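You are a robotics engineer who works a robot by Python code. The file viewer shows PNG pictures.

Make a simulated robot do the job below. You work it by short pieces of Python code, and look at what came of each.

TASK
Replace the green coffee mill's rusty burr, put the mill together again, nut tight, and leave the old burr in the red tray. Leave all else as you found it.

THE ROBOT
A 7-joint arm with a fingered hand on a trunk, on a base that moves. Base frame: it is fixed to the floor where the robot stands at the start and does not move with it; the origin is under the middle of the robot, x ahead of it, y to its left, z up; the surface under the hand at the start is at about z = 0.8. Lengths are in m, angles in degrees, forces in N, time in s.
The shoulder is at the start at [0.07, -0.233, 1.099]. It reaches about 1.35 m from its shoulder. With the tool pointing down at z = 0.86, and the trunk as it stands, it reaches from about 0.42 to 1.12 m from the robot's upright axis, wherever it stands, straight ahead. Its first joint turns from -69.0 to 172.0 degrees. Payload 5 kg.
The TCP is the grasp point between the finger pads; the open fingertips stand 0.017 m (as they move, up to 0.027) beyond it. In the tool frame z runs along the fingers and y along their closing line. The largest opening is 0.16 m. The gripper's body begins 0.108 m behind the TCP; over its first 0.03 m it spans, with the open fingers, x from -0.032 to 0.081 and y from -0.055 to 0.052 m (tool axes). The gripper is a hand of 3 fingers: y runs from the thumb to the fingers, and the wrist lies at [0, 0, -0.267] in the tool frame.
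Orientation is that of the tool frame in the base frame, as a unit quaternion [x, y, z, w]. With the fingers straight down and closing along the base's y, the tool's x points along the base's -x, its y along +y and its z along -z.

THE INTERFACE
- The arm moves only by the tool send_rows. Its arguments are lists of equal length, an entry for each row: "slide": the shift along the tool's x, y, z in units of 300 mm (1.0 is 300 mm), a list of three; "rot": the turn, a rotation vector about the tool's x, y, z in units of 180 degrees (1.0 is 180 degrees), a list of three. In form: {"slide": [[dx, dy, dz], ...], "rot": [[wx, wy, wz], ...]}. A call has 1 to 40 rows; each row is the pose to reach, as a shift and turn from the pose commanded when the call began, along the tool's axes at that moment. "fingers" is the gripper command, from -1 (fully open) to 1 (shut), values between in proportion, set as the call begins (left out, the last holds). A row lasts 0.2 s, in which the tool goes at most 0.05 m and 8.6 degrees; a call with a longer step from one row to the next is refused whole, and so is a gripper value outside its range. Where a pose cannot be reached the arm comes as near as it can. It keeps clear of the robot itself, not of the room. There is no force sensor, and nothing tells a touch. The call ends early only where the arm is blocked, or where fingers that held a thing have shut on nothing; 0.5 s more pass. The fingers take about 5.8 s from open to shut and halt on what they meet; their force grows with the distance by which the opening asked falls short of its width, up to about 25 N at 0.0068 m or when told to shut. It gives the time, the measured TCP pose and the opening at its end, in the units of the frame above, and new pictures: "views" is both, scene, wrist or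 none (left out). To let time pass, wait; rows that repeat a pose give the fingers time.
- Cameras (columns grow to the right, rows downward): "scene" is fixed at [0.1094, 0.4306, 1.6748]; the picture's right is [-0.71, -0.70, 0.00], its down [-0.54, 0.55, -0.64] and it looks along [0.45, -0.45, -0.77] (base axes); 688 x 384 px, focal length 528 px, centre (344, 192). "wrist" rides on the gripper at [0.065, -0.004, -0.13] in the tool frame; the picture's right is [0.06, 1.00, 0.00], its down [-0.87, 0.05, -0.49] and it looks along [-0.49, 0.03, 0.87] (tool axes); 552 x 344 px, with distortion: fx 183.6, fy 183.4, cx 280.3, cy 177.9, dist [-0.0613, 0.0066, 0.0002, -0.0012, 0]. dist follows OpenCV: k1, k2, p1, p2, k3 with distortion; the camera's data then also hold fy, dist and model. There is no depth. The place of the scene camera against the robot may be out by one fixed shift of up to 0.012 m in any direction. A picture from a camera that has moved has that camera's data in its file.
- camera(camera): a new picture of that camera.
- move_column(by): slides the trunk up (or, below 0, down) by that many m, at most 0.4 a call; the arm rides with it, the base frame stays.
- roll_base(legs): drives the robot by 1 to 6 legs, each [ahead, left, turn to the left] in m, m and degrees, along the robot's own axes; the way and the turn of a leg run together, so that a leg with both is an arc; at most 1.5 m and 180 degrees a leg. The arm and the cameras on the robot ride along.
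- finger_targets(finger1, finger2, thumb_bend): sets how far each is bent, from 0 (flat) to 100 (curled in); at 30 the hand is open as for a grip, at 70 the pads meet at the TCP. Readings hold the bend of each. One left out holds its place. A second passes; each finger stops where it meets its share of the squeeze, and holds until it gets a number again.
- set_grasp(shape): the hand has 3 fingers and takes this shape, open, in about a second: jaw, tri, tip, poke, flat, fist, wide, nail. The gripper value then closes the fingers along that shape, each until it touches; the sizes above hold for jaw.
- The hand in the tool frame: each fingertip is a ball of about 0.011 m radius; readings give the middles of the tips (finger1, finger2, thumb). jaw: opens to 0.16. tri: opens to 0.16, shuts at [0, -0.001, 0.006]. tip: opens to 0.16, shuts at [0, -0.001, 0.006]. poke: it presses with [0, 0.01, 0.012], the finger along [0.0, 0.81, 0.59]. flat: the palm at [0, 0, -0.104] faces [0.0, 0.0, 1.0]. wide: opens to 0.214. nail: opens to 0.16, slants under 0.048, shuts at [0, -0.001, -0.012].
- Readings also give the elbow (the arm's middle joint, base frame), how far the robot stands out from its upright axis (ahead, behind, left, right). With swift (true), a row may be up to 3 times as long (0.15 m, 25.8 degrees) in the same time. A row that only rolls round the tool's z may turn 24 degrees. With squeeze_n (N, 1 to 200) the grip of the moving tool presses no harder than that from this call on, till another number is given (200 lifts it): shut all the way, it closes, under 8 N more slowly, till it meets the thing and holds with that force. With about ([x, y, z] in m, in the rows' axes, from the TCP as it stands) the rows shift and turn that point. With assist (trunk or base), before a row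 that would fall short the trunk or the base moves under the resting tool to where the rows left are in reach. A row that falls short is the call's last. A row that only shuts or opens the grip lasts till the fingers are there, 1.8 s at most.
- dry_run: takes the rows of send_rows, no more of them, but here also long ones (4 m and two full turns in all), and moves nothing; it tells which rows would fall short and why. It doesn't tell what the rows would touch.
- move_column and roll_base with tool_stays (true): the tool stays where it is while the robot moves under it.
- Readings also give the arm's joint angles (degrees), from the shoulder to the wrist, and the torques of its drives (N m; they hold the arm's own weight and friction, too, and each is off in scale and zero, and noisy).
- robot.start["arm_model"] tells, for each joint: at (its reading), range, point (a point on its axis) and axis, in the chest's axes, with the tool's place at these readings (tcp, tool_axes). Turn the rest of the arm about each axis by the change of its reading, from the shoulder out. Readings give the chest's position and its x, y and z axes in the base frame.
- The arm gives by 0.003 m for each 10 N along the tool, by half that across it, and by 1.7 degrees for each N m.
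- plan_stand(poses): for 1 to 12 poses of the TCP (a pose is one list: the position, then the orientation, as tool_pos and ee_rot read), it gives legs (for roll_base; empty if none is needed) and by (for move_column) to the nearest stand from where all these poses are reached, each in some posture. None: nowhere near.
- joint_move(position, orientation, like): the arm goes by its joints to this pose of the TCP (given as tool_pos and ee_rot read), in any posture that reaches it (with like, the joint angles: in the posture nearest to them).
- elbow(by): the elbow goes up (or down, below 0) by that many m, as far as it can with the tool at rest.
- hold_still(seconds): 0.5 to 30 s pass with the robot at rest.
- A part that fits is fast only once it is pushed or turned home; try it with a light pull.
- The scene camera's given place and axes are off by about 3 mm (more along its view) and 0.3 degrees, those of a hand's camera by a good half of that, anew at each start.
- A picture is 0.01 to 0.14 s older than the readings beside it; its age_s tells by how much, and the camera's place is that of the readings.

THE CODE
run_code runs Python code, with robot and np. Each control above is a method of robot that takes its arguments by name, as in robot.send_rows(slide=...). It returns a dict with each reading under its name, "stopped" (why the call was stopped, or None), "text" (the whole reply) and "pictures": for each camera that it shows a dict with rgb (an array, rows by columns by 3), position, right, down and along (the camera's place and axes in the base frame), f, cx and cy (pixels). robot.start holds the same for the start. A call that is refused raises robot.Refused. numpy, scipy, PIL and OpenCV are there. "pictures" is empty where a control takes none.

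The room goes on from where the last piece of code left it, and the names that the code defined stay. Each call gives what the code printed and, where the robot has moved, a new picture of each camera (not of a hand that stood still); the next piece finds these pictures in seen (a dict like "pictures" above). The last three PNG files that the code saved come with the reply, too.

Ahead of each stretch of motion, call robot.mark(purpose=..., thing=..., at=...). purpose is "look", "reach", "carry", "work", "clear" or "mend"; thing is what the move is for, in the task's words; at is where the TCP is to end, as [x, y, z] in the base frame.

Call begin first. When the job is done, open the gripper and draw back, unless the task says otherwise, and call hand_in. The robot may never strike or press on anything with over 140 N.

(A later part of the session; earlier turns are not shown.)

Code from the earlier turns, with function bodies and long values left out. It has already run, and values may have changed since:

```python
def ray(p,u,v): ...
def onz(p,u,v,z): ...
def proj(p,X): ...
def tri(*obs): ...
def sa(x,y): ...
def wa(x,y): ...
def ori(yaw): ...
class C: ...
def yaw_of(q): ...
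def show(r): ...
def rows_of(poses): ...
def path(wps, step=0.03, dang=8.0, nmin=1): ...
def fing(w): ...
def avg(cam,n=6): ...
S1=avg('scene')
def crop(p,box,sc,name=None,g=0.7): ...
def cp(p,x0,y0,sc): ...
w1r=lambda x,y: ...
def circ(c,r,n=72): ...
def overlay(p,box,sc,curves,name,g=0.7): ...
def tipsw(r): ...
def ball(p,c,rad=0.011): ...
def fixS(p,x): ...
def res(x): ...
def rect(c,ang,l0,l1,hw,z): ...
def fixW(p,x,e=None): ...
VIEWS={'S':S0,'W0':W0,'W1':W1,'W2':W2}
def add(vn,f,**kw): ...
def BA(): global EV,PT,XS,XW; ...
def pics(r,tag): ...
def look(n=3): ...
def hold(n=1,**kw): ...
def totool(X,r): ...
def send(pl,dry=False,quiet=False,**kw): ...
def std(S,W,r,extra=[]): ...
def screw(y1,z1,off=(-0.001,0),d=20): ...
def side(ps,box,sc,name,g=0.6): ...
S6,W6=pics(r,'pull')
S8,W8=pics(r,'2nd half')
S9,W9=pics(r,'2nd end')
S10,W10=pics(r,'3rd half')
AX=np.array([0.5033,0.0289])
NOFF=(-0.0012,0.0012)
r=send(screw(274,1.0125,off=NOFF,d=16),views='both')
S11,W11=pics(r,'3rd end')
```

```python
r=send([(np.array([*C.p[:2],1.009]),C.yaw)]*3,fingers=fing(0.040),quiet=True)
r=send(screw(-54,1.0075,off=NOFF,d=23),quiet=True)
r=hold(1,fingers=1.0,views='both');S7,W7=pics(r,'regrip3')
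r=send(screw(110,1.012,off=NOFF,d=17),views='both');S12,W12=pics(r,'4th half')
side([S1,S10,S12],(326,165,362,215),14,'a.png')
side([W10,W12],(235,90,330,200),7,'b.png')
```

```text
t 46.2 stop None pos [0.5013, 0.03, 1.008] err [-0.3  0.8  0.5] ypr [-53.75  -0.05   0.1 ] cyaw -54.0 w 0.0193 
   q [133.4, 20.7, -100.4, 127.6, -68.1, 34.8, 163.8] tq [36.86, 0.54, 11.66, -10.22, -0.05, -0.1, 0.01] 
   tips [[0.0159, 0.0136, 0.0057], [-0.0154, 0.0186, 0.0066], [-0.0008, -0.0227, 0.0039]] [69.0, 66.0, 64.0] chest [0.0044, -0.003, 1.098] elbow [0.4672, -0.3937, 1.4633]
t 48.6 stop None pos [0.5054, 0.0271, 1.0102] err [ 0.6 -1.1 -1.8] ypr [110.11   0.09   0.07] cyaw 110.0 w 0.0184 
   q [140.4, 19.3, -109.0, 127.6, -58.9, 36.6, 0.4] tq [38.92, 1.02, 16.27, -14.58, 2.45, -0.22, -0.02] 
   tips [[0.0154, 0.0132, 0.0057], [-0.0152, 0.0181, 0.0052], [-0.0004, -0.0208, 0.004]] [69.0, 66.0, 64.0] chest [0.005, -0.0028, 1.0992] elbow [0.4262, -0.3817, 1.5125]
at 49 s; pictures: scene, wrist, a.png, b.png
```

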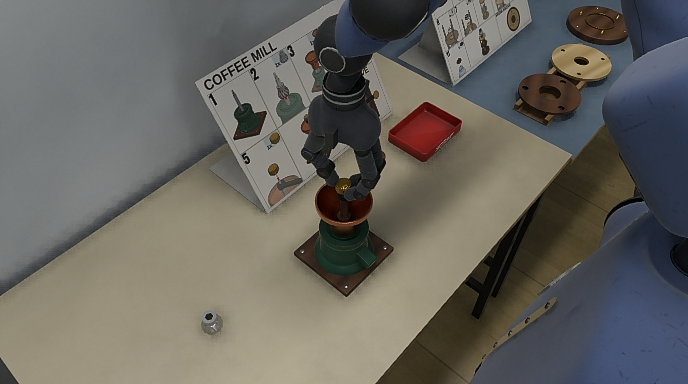

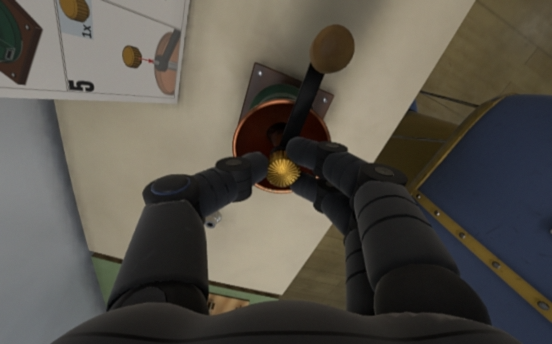

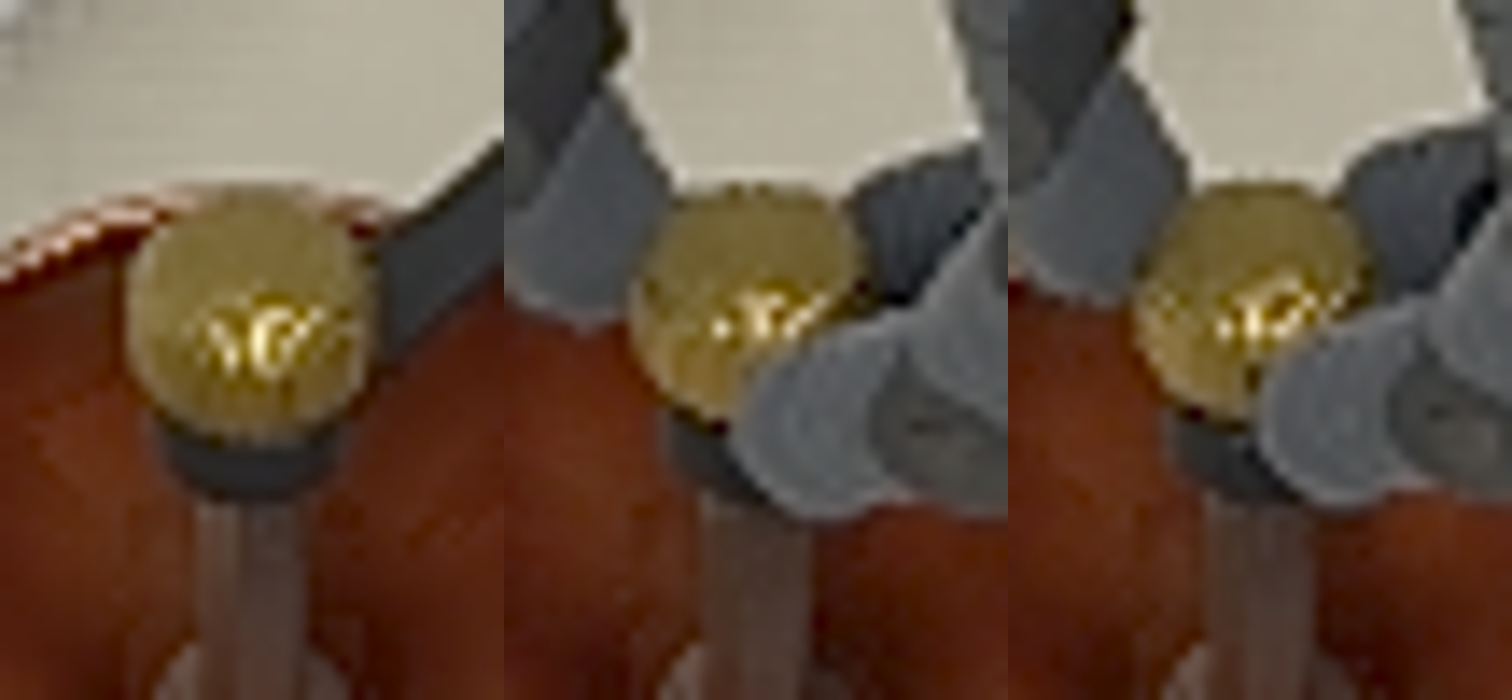

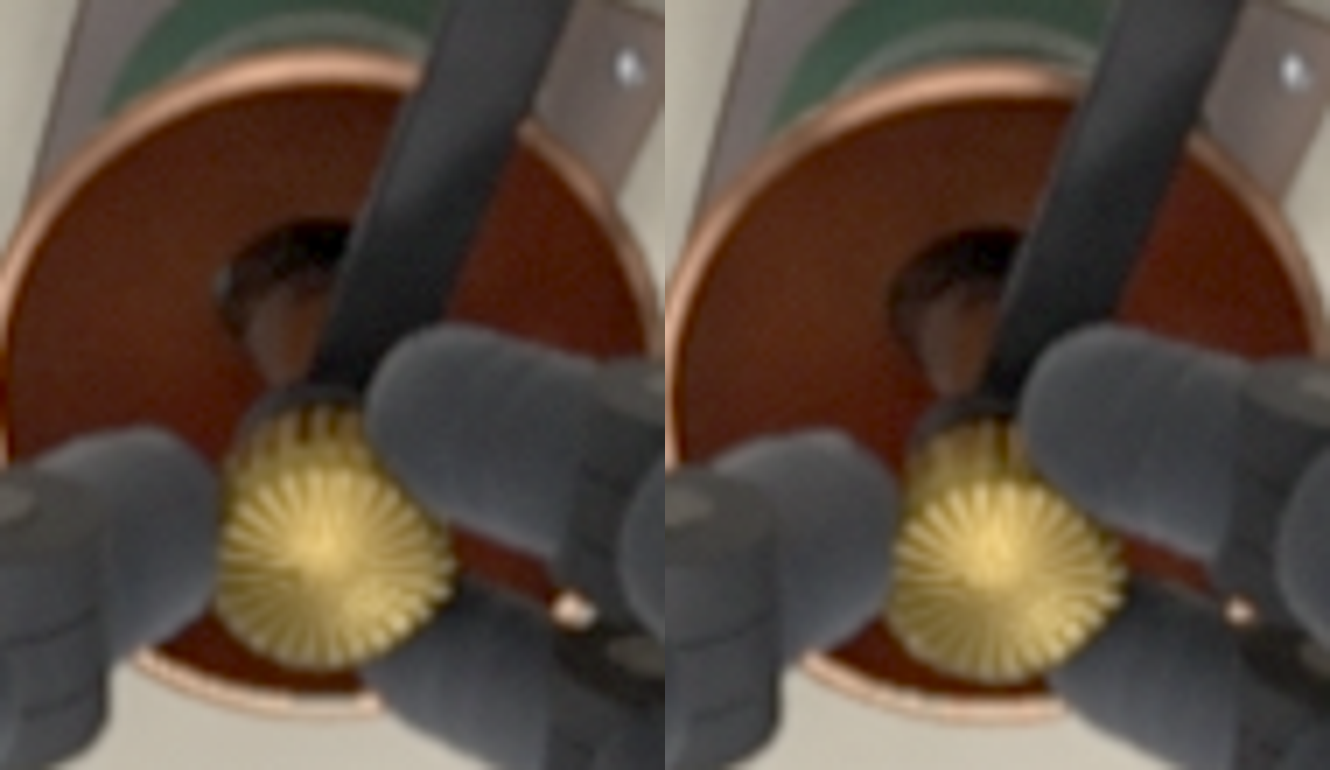

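```python
r=send(screw(274,1.0135,off=(-0.002,0.0012),d=16),views='both');S13,W13=pics(r,'4th end')
side([S1,S11,S13],(326,165,362,215),14,'a.png')
side([W11,W13],(235,90,330,200),7,'b.png')
```

```text
t 51.2 stop None pos [0.5017, 0.0304, 1.0103] err [-0.3 -0.4 -3.2] ypr [-85.7   -0.25  -0.07] cyaw 274.0 w 0.0175 
   q [148.5, 16.0, -117.9, 128.3, -47.1, 37.9, -161.1] tq [36.45, 5.44, 11.25, -14.06, 0.27, 0.62, 0.0] 
   tips [[0.0154, 0.0132, 0.0057], [-0.0146, 0.0191, 0.0054], [-0.0004, -0.0208, 0.004]] [69.0, 66.0, 65.0] chest [0.006, -0.0023, 1.1] elbow [0.3734, -0.357, 1.5569]
at 51 s; pictures: scene, wrist, a.png, b.png
```

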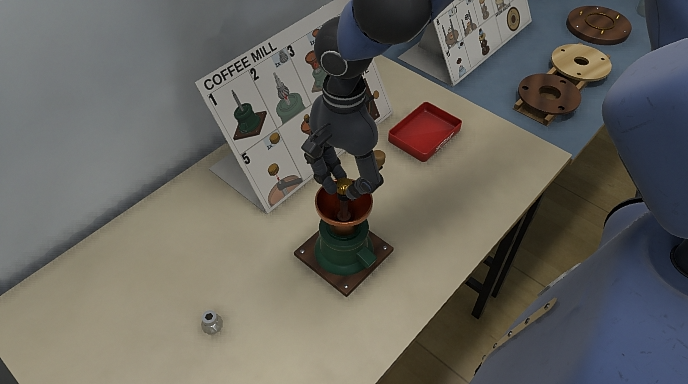

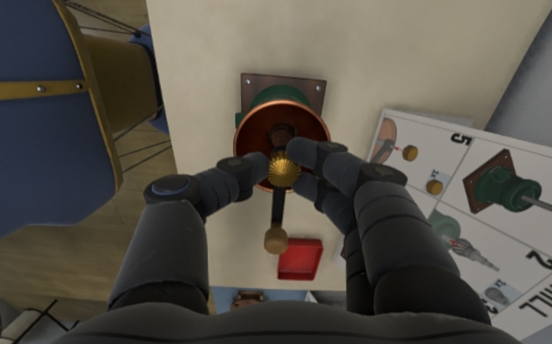

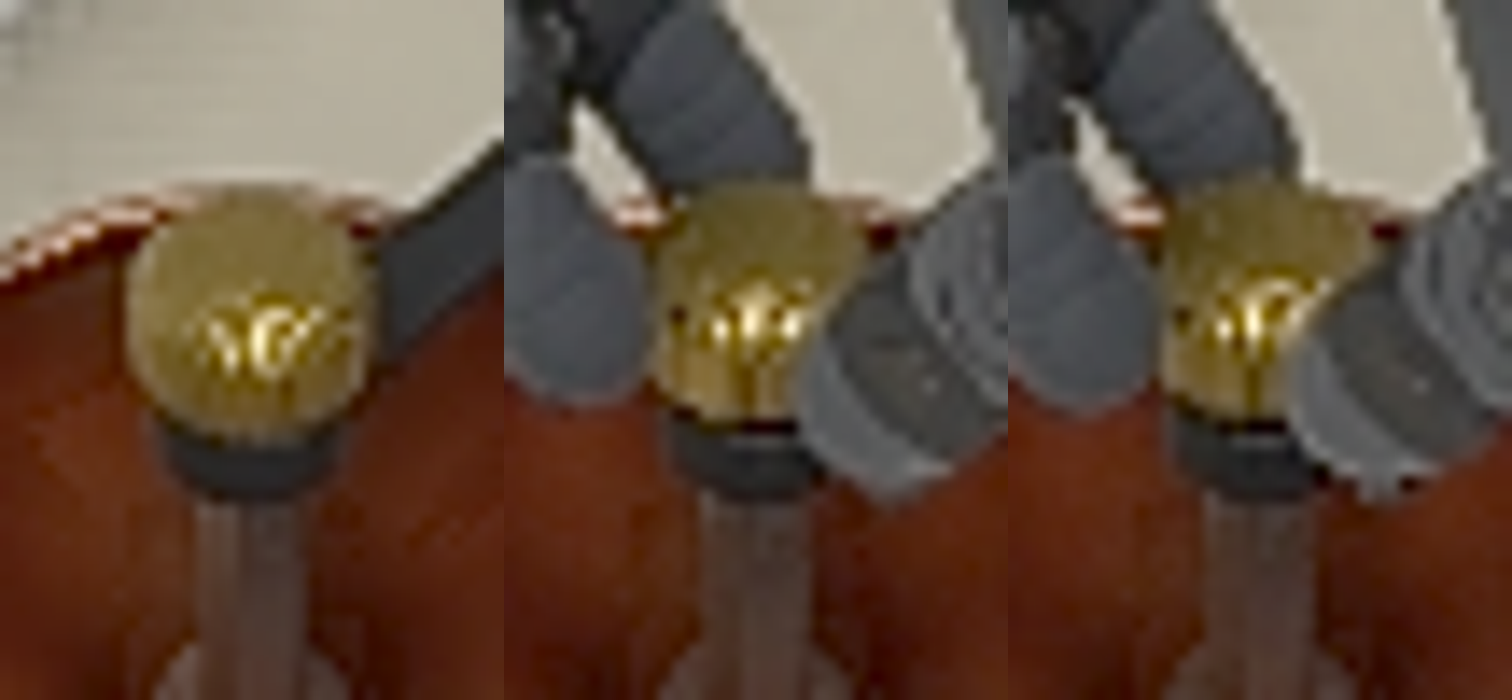

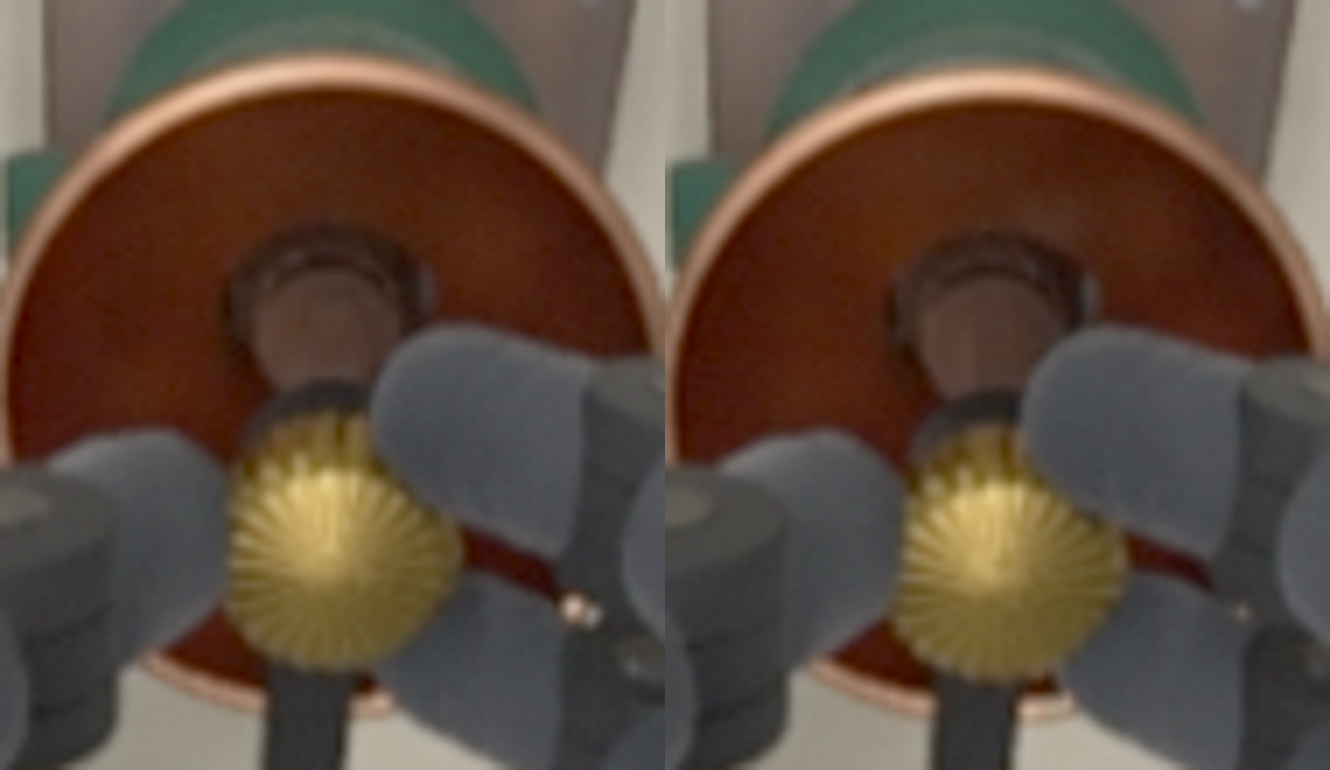

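```python
r=send([(np.array([*C.p[:2],1.010]),C.yaw)]*3,fingers=fing(0.040),quiet=True)
r=send(screw(-54,1.0085,off=(-0.0003,0.0012),d=23),quiet=True)
r=hold(1,fingers=1.0,views='both');S7,W7=pics(r,'regrip4')
r=send(screw(110,1.014,off=NOFF,d=17),views='both');S14,W14=pics(r,'5th half')
if r['tool_pos'][2]<1.0125:
    r=send(screw(274,1.015,off=NOFF,d=17),views='both');S15,W15=pics(r,'5th end')
    side([S1,S13,S15],(326,165,362,215),14,'c.png')
side([S1,S12,S14],(326,165,362,215),14,'a.png')
```

```text
t 57.8 stop None pos [0.5019, 0.0297, 1.0077] err [-0.3  1.3 -0.8] ypr [-54.    -0.05   0.1 ] cyaw -54.0 w 0.0181 
   q [133.3, 20.8, -100.5, 127.6, -68.1, 34.8, 163.9] tq [37.47, 1.19, 12.21, -9.67, 0.1, 0.23, 0.0] 
   tips [[0.0154, 0.015, 0.0055], [-0.0147, 0.0187, 0.0057], [-0.0005, -0.0214, 0.0041]] [68.0, 67.0, 64.0] chest [0.0038, -0.0026, 1.0994] elbow [0.4653, -0.3984, 1.4617]
t 60.2 stop None pos [0.5057, 0.0294, 1.0148] err [0.9 1.2 0.8] ypr [110.27  -0.12  -0.22] cyaw 110.0 w 0.0176 
   q [140.8, 19.0, -108.7, 127.4, -59.2, 37.1, 0.2] tq [34.48, 0.3, 11.48, -10.9, 1.07, 0.16, 0.04] 
   tips [[0.0147, 0.0146, 0.0051], [-0.015, 0.0167, 0.0056], [0.0008, -0.0216, 0.004]] [69.0, 67.0, 64.0] chest [0.0036, -0.0028, 1.0989] elbow [0.4205, -0.3837, 1.5113]
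at 60 s; pictures: scene, wrist, a.png
```

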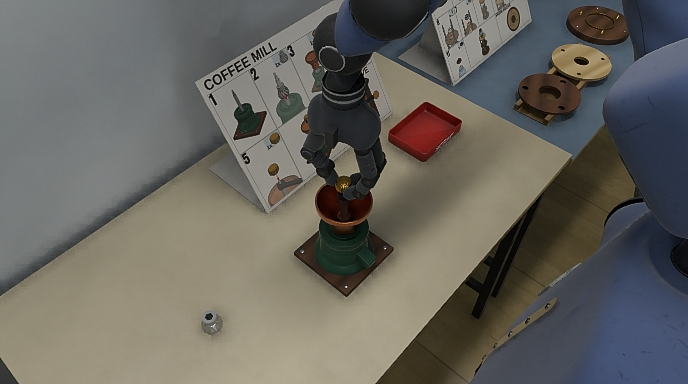

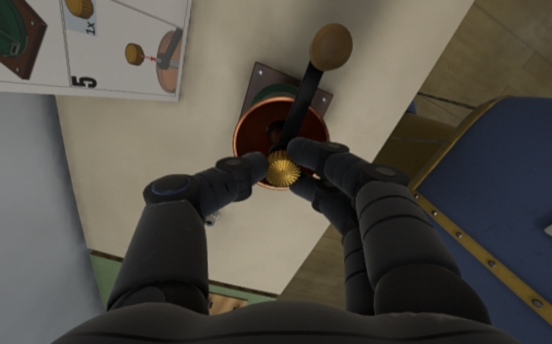

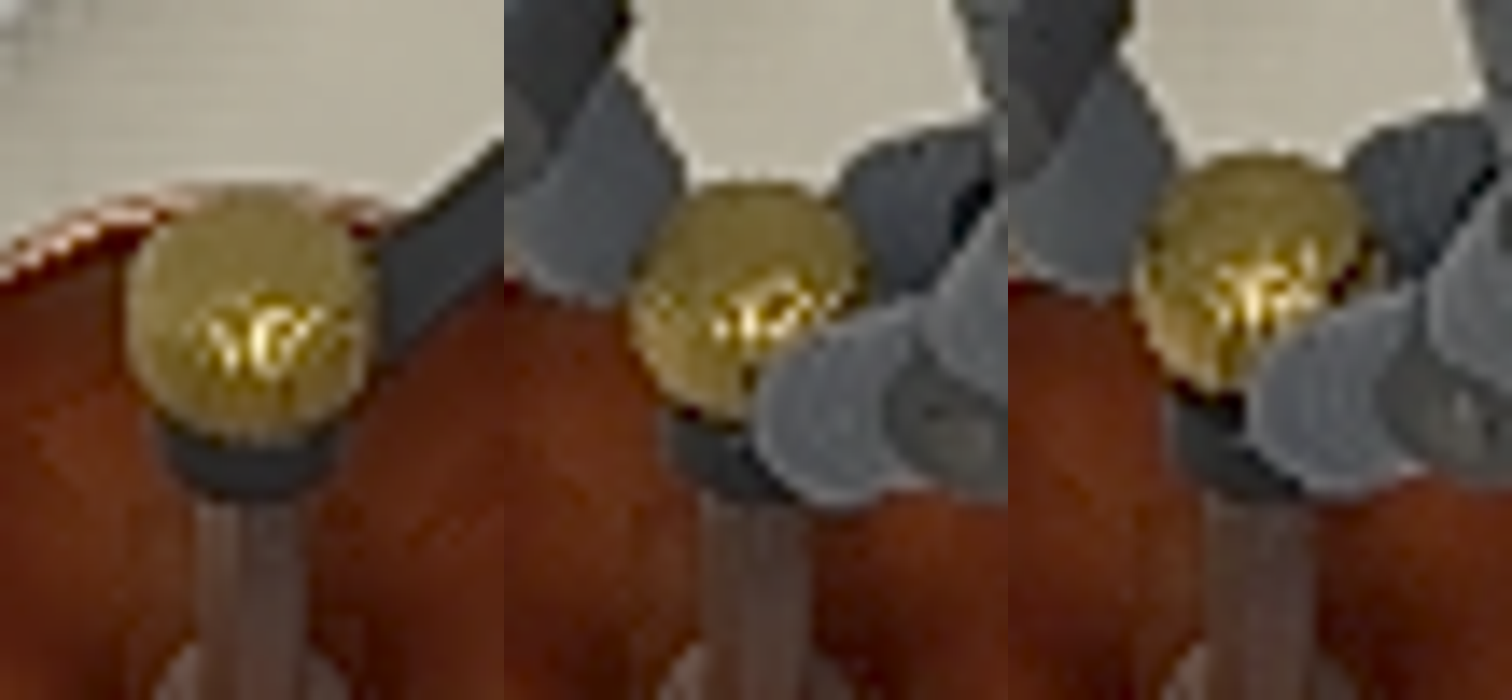

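```python
from scipy.interpolate import splprep,splev
def flow(wps,yaw=None,vmax=0.04,v0=0.01,v1=0.008,acc=0.012,rad=0.04,yr=(0.15,0.85),dang=8.3):
    """rounded polyline from the commanded pose, eased speed, yaw turned over part of the way"""
    pts=[C.p.copy()]+[np.array(w,float) for w in wps];dense=[pts[0]]
    for i in range(1,len(pts)-1):
        a,b,c=pts[i-1:i+2];la,lc=np.linalg.norm(b-a),np.linalg.norm(c-b)
        ri=rad[i-1] if hasattr(rad,'__len__') else rad
        p=b+(a-b)/la*min(ri,la*(0.5 if i>1 else 1));q=b+(c-b)/lc*min(ri,lc*(0.5 if i<len(pts)-2 else 1))
        dense+=[(1-t)**2*p+2*t*(1-t)*b+t*t*q for t in np.linspace(0,1,15)]
    dense=np.array(dense+[pts[-1]]);S=np.r_[0,np.cumsum(np.linalg.norm(np.diff(dense,axis=0),axis=1))];L=S[-1]
    y0=C.yaw;y1=y0 if yaw is None else yaw
    ss=np.linspace(0,L,2000);v=np.minimum(vmax,np.minimum(np.sqrt(v0**2+acc*ss),np.sqrt(v1**2+acc*(L-ss))))
    yy=y0+(y1-y0)*np.clip((ss/L-yr[0])/(yr[1]-yr[0]),0,1)
    dt=np.maximum(np.diff(ss)/v[1:],np.abs(np.diff(yy))/dang);T=np.r_[0,np.cumsum(dt)];n=int(np.ceil(T[-1]))
    sk=np.interp(np.linspace(0,T[-1],n+1)[1:],T,ss)
    return [(np.array([np.interp(x,S,dense[:,j]) for j in range(3)]),float(np.interp(x,ss,yy))) for x in sk]
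NUTP=np.array([0.46,0.19])
robot.mark(purpose="carry",thing="the mill's nut",at=[*NUTP,0.817])
pl=flow([(*C.p[:2],1.055),(*NUTP,1.03),(*NUTP,0.826)],yaw=180,rad=[0.02,0.07],v0=0.004,acc=0.008)
r=send(pl,views='both');S16,W16=pics(r,'nut over table')
def around(p,X,h):
    u,v=proj(p,X)[0];return (int(u-h),int(v-h),int(u+h),int(v+h))
crop(S16,around(S16,C.p,45),10,'a.png');side([W14,W16],(235,110,330,210),7,'b.png')
crop(S16,(315,140,395,230),12,'c.png',g=0.5)
```

```text
t 64.1 stop None pos [0.4595, 0.1904, 0.8272] err [-0.5  0.4  1.2] ypr [179.89   0.11  -0.11] cyaw 180.0 w 0.0171 
   q [130.7, -4.8, -114.4, 123.2, -45.6, 20.1, -52.6] tq [37.98, 13.14, 10.49, -6.75, 0.22, 0.1, 0.02] 
   tips [[0.0152, 0.0134, 0.0063], [-0.015, 0.0167, 0.0056], [0.0008, -0.0216, 0.004]] [69.0, 67.0, 65.0] chest [0.0045, -0.0009, 1.0983] elbow [0.5022, -0.1518, 1.4487]
at 64 s; pictures: scene, wrist, a.png, b.png, c.png
```

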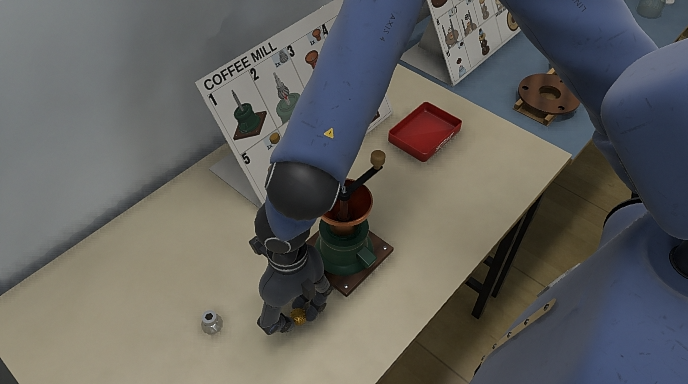

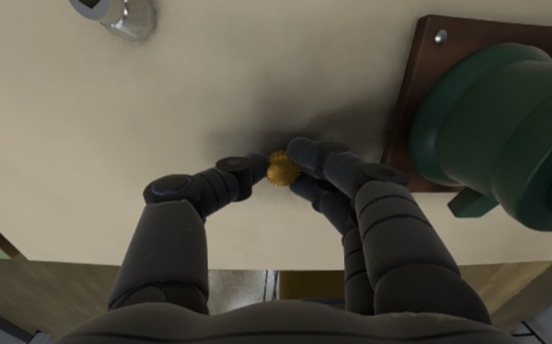

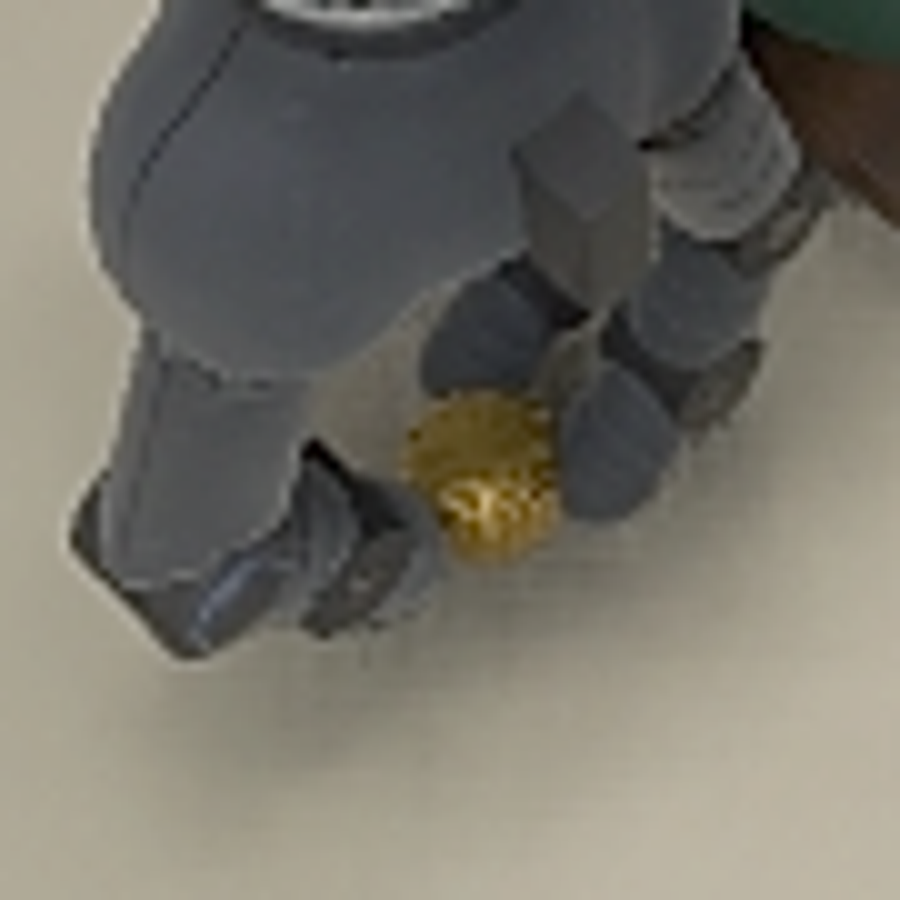

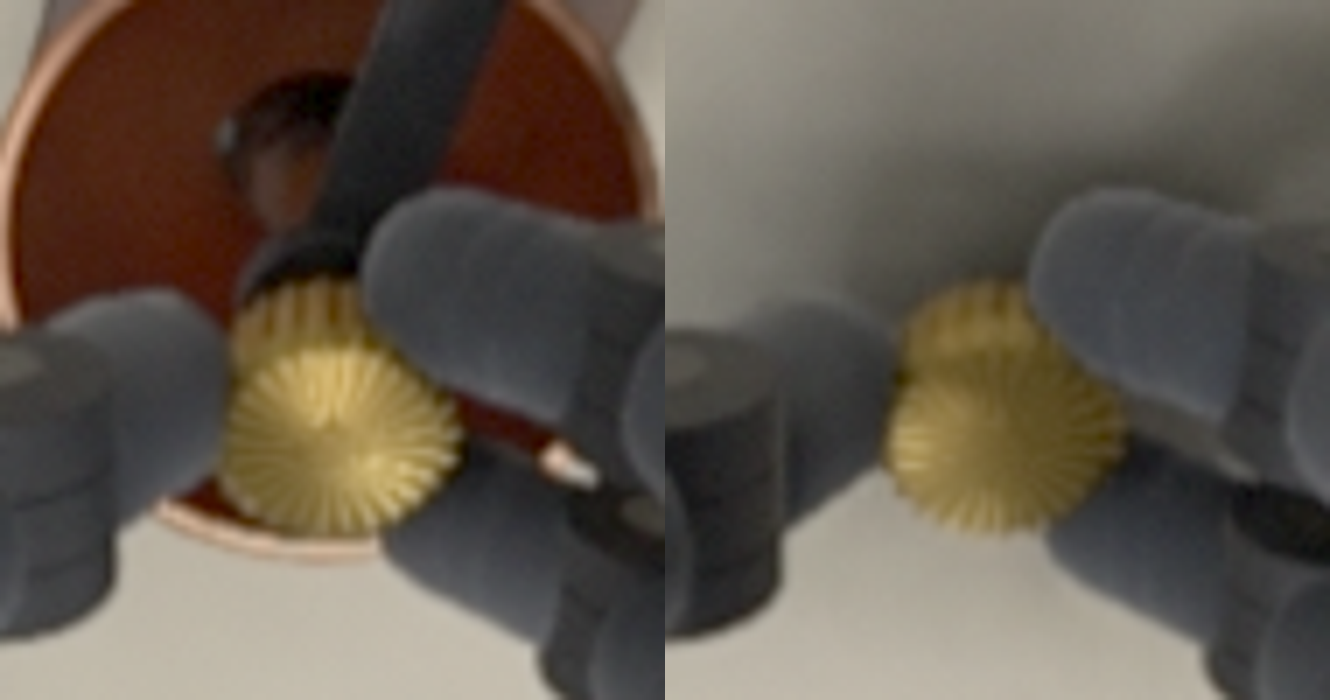

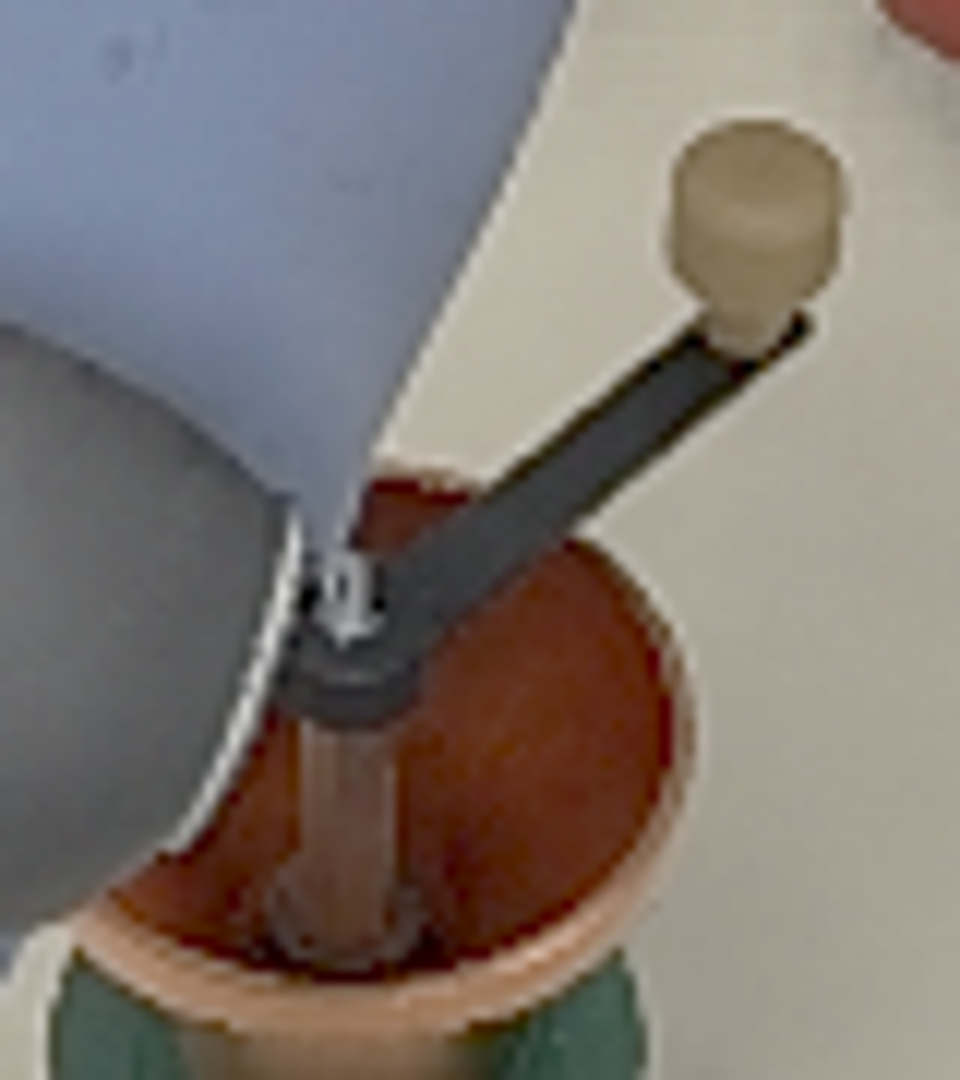

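```python
VIEWS['W16']=avg('wrist',3)
r=send(path([((*NUTP,0.8175),None)],step=0.003),views='both');S17,W17=pics(r,'nut down')
side([W16,W17],(235,110,330,210),7,'b.png')
crop(VIEWS['W16'],(50,0,170,60),9,'a.png')
```

```text
t 65.1 stop None pos [0.4606, 0.1915, 0.819] err [0.6 1.5 1.5] ypr [-179.66    0.11    0.11] cyaw 180.0 w 0.0171 
   q [130.1, -5.2, -114.8, 123.1, -45.4, 19.4, -53.2] tq [36.94, 13.3, 9.99, -7.11, 0.26, 0.1, -0.04] 
   tips [[0.0152, 0.0134, 0.0063], [-0.015, 0.0167, 0.0056], [0.0008, -0.0216, 0.004]] [69.0, 67.0, 65.0] chest [0.0044, -0.0009, 1.0983] elbow [0.5021, -0.1498, 1.4454]
at 65 s; pictures: scene, wrist, b.png, a.png
```

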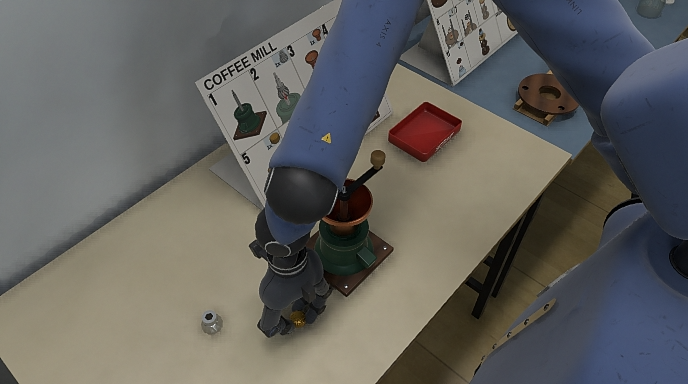

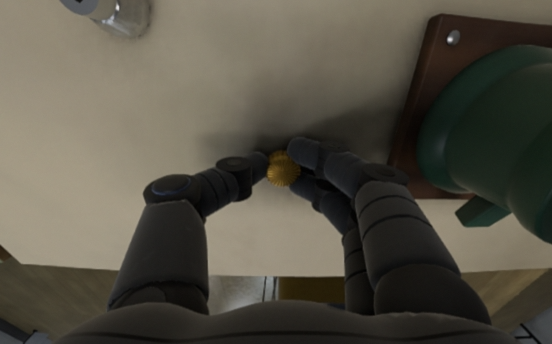

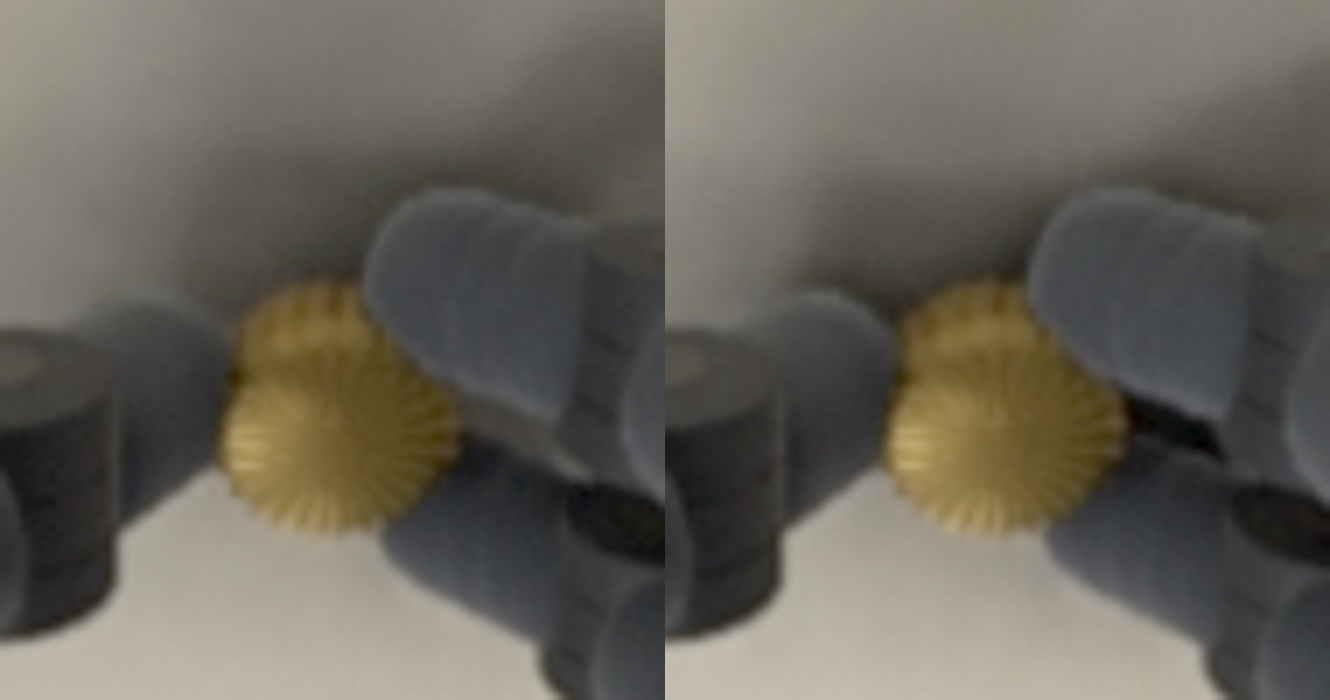

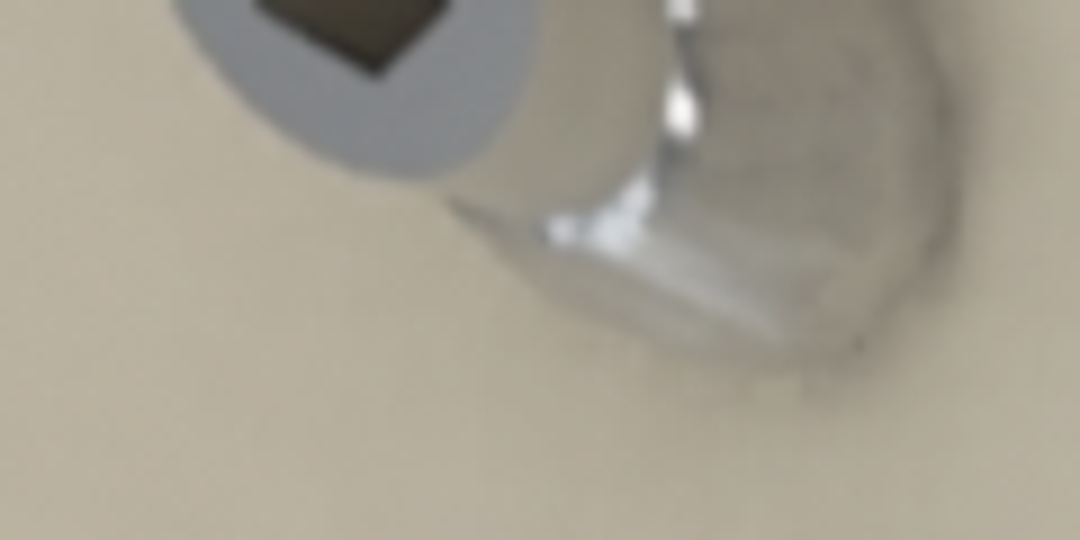

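```python
r=send(path([((*NUTP,0.8152),None)],step=0.003),views='both');S18,W18=pics(r,'nut down2')
side([W17,W18],(235,110,330,210),7,'b.png')
```

```text
t 65.7 stop None pos [0.461, 0.1914, 0.8185] err [1.  1.4 3.3] ypr [-179.66    0.23   -0.  ] cyaw 180.0 w 0.0172 
   q [130.0, -5.2, -114.9, 123.0, -45.5, 19.5, -53.3] tq [35.36, 11.33, 8.55, -6.81, 0.17, -0.25, -0.06] 
   tips [[0.0152, 0.0134, 0.0063], [-0.015, 0.0167, 0.0056], [0.0008, -0.0216, 0.004]] [69.0, 67.0, 65.0] chest [0.004, -0.0011, 1.0984] elbow [0.5021, -0.1498, 1.4454]
at 66 s; pictures: scene, wrist, b.png
```

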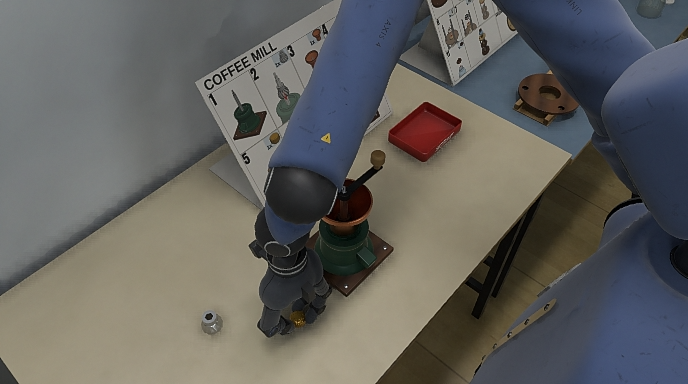

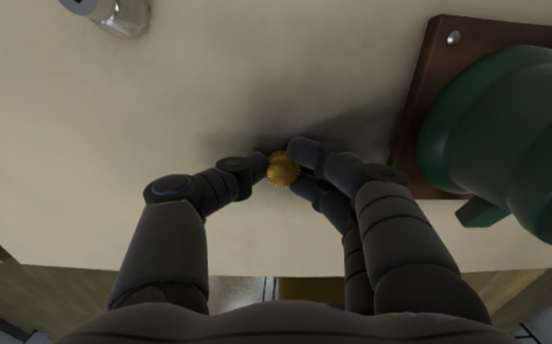

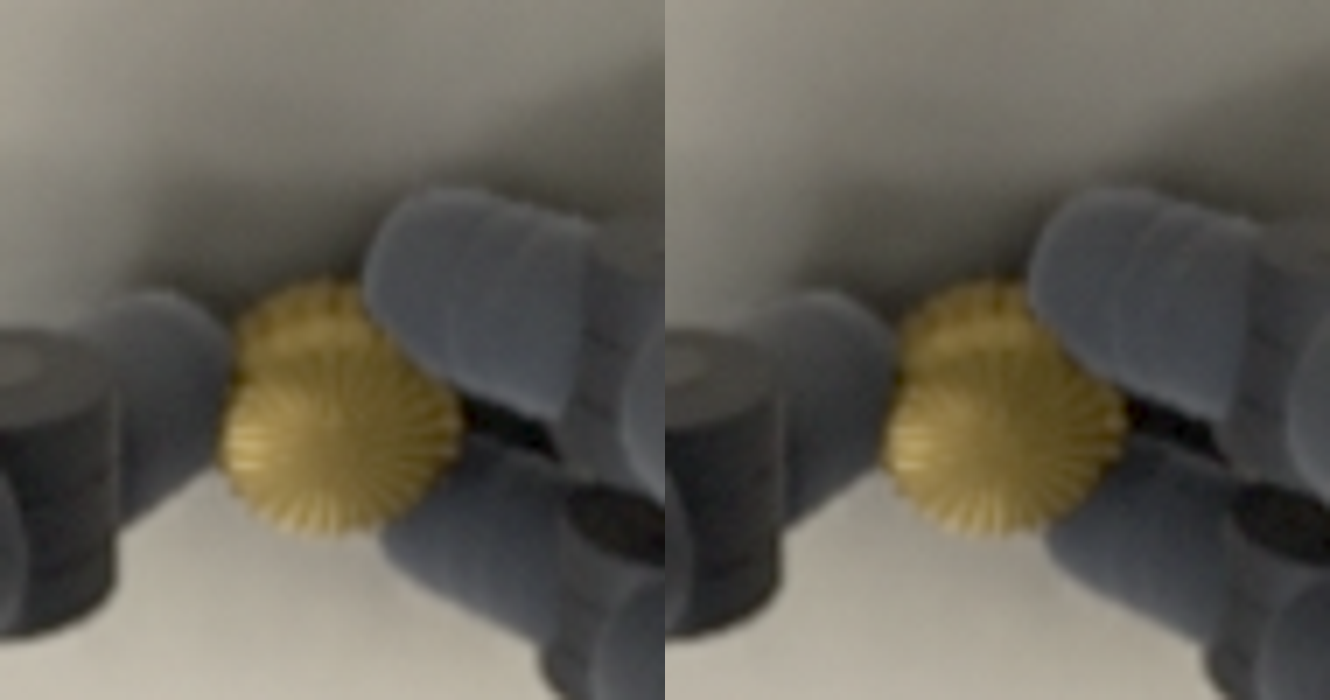

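```python
robot.mark(purpose="clear",thing="the mill's nut",at=[*NUTP,0.819])
r=send([(np.array([*NUTP,0.8185]),C.yaw)]*3,fingers=fing(0.042))
KN=np.array([0.505,-0.056])
robot.mark(purpose="reach",thing="the mill's crank",at=[*KN,1.012])
pl=flow([(*NUTP,1.07),(*KN,1.07),(*KN,1.045)],yaw=270,rad=[0.08,0.02],v0=0.008)
r=send(pl,views='both');S19,W19=pics(r,'over knob')
S19,W19=look()
crop(S19,(315,140,395,230),12,'a.png',g=0.5);crop(W19,(215,20,345,190),7,'b.png',g=0.5)
crop(W19,around(W19,[*AX,0.985],22),22,'c.png',g=0.5);print(around(W19,[*AX,0.985],22))
```

```text
t 66.8 stop None pos [0.4614, 0.1904, 0.819] err [1.4 0.4 0.5] ypr [-179.66    0.11    0.11] cyaw 180.0 w 0.0431 
   q [130.1, -5.1, -114.8, 123.1, -45.5, 19.4, -53.2] tq [37.42, 13.24, 10.14, -6.46, 0.23, 0.13, -0.03] 
   tips [[0.0147, 0.0314, 0.0058], [-0.0152, 0.0322, 0.0077], [-0.0003, -0.0343, 0.0046]] [60.0, 59.0, 59.0] chest [0.0043, -0.0009, 1.0983] elbow [0.5071, -0.1486, 1.446]
t 71.1 stop None pos [0.506, -0.0555, 1.0455] err [1.  0.5 0.5] ypr [-89.92  -0.08  -0.08] cyaw 270.0 w 0.0425 
   q [152.6, 24.8, -120.9, 130.6, -52.2, 41.6, -165.7] tq [28.91, -3.91, 8.65, -11.45, 0.19, 0.15, 0.02] 
   tips [[0.0157, 0.0319, 0.0054], [-0.0152, 0.0322, 0.0077], [0.0003, -0.033, 0.005]] [60.0, 59.0, 59.0] chest [0.0042, -0.0024, 1.0997] elbow [0.3259, -0.4398, 1.5578]
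(261, 27, 305, 71)
at 71 s; pictures: scene, wrist, a.png, b.png, c.png
```

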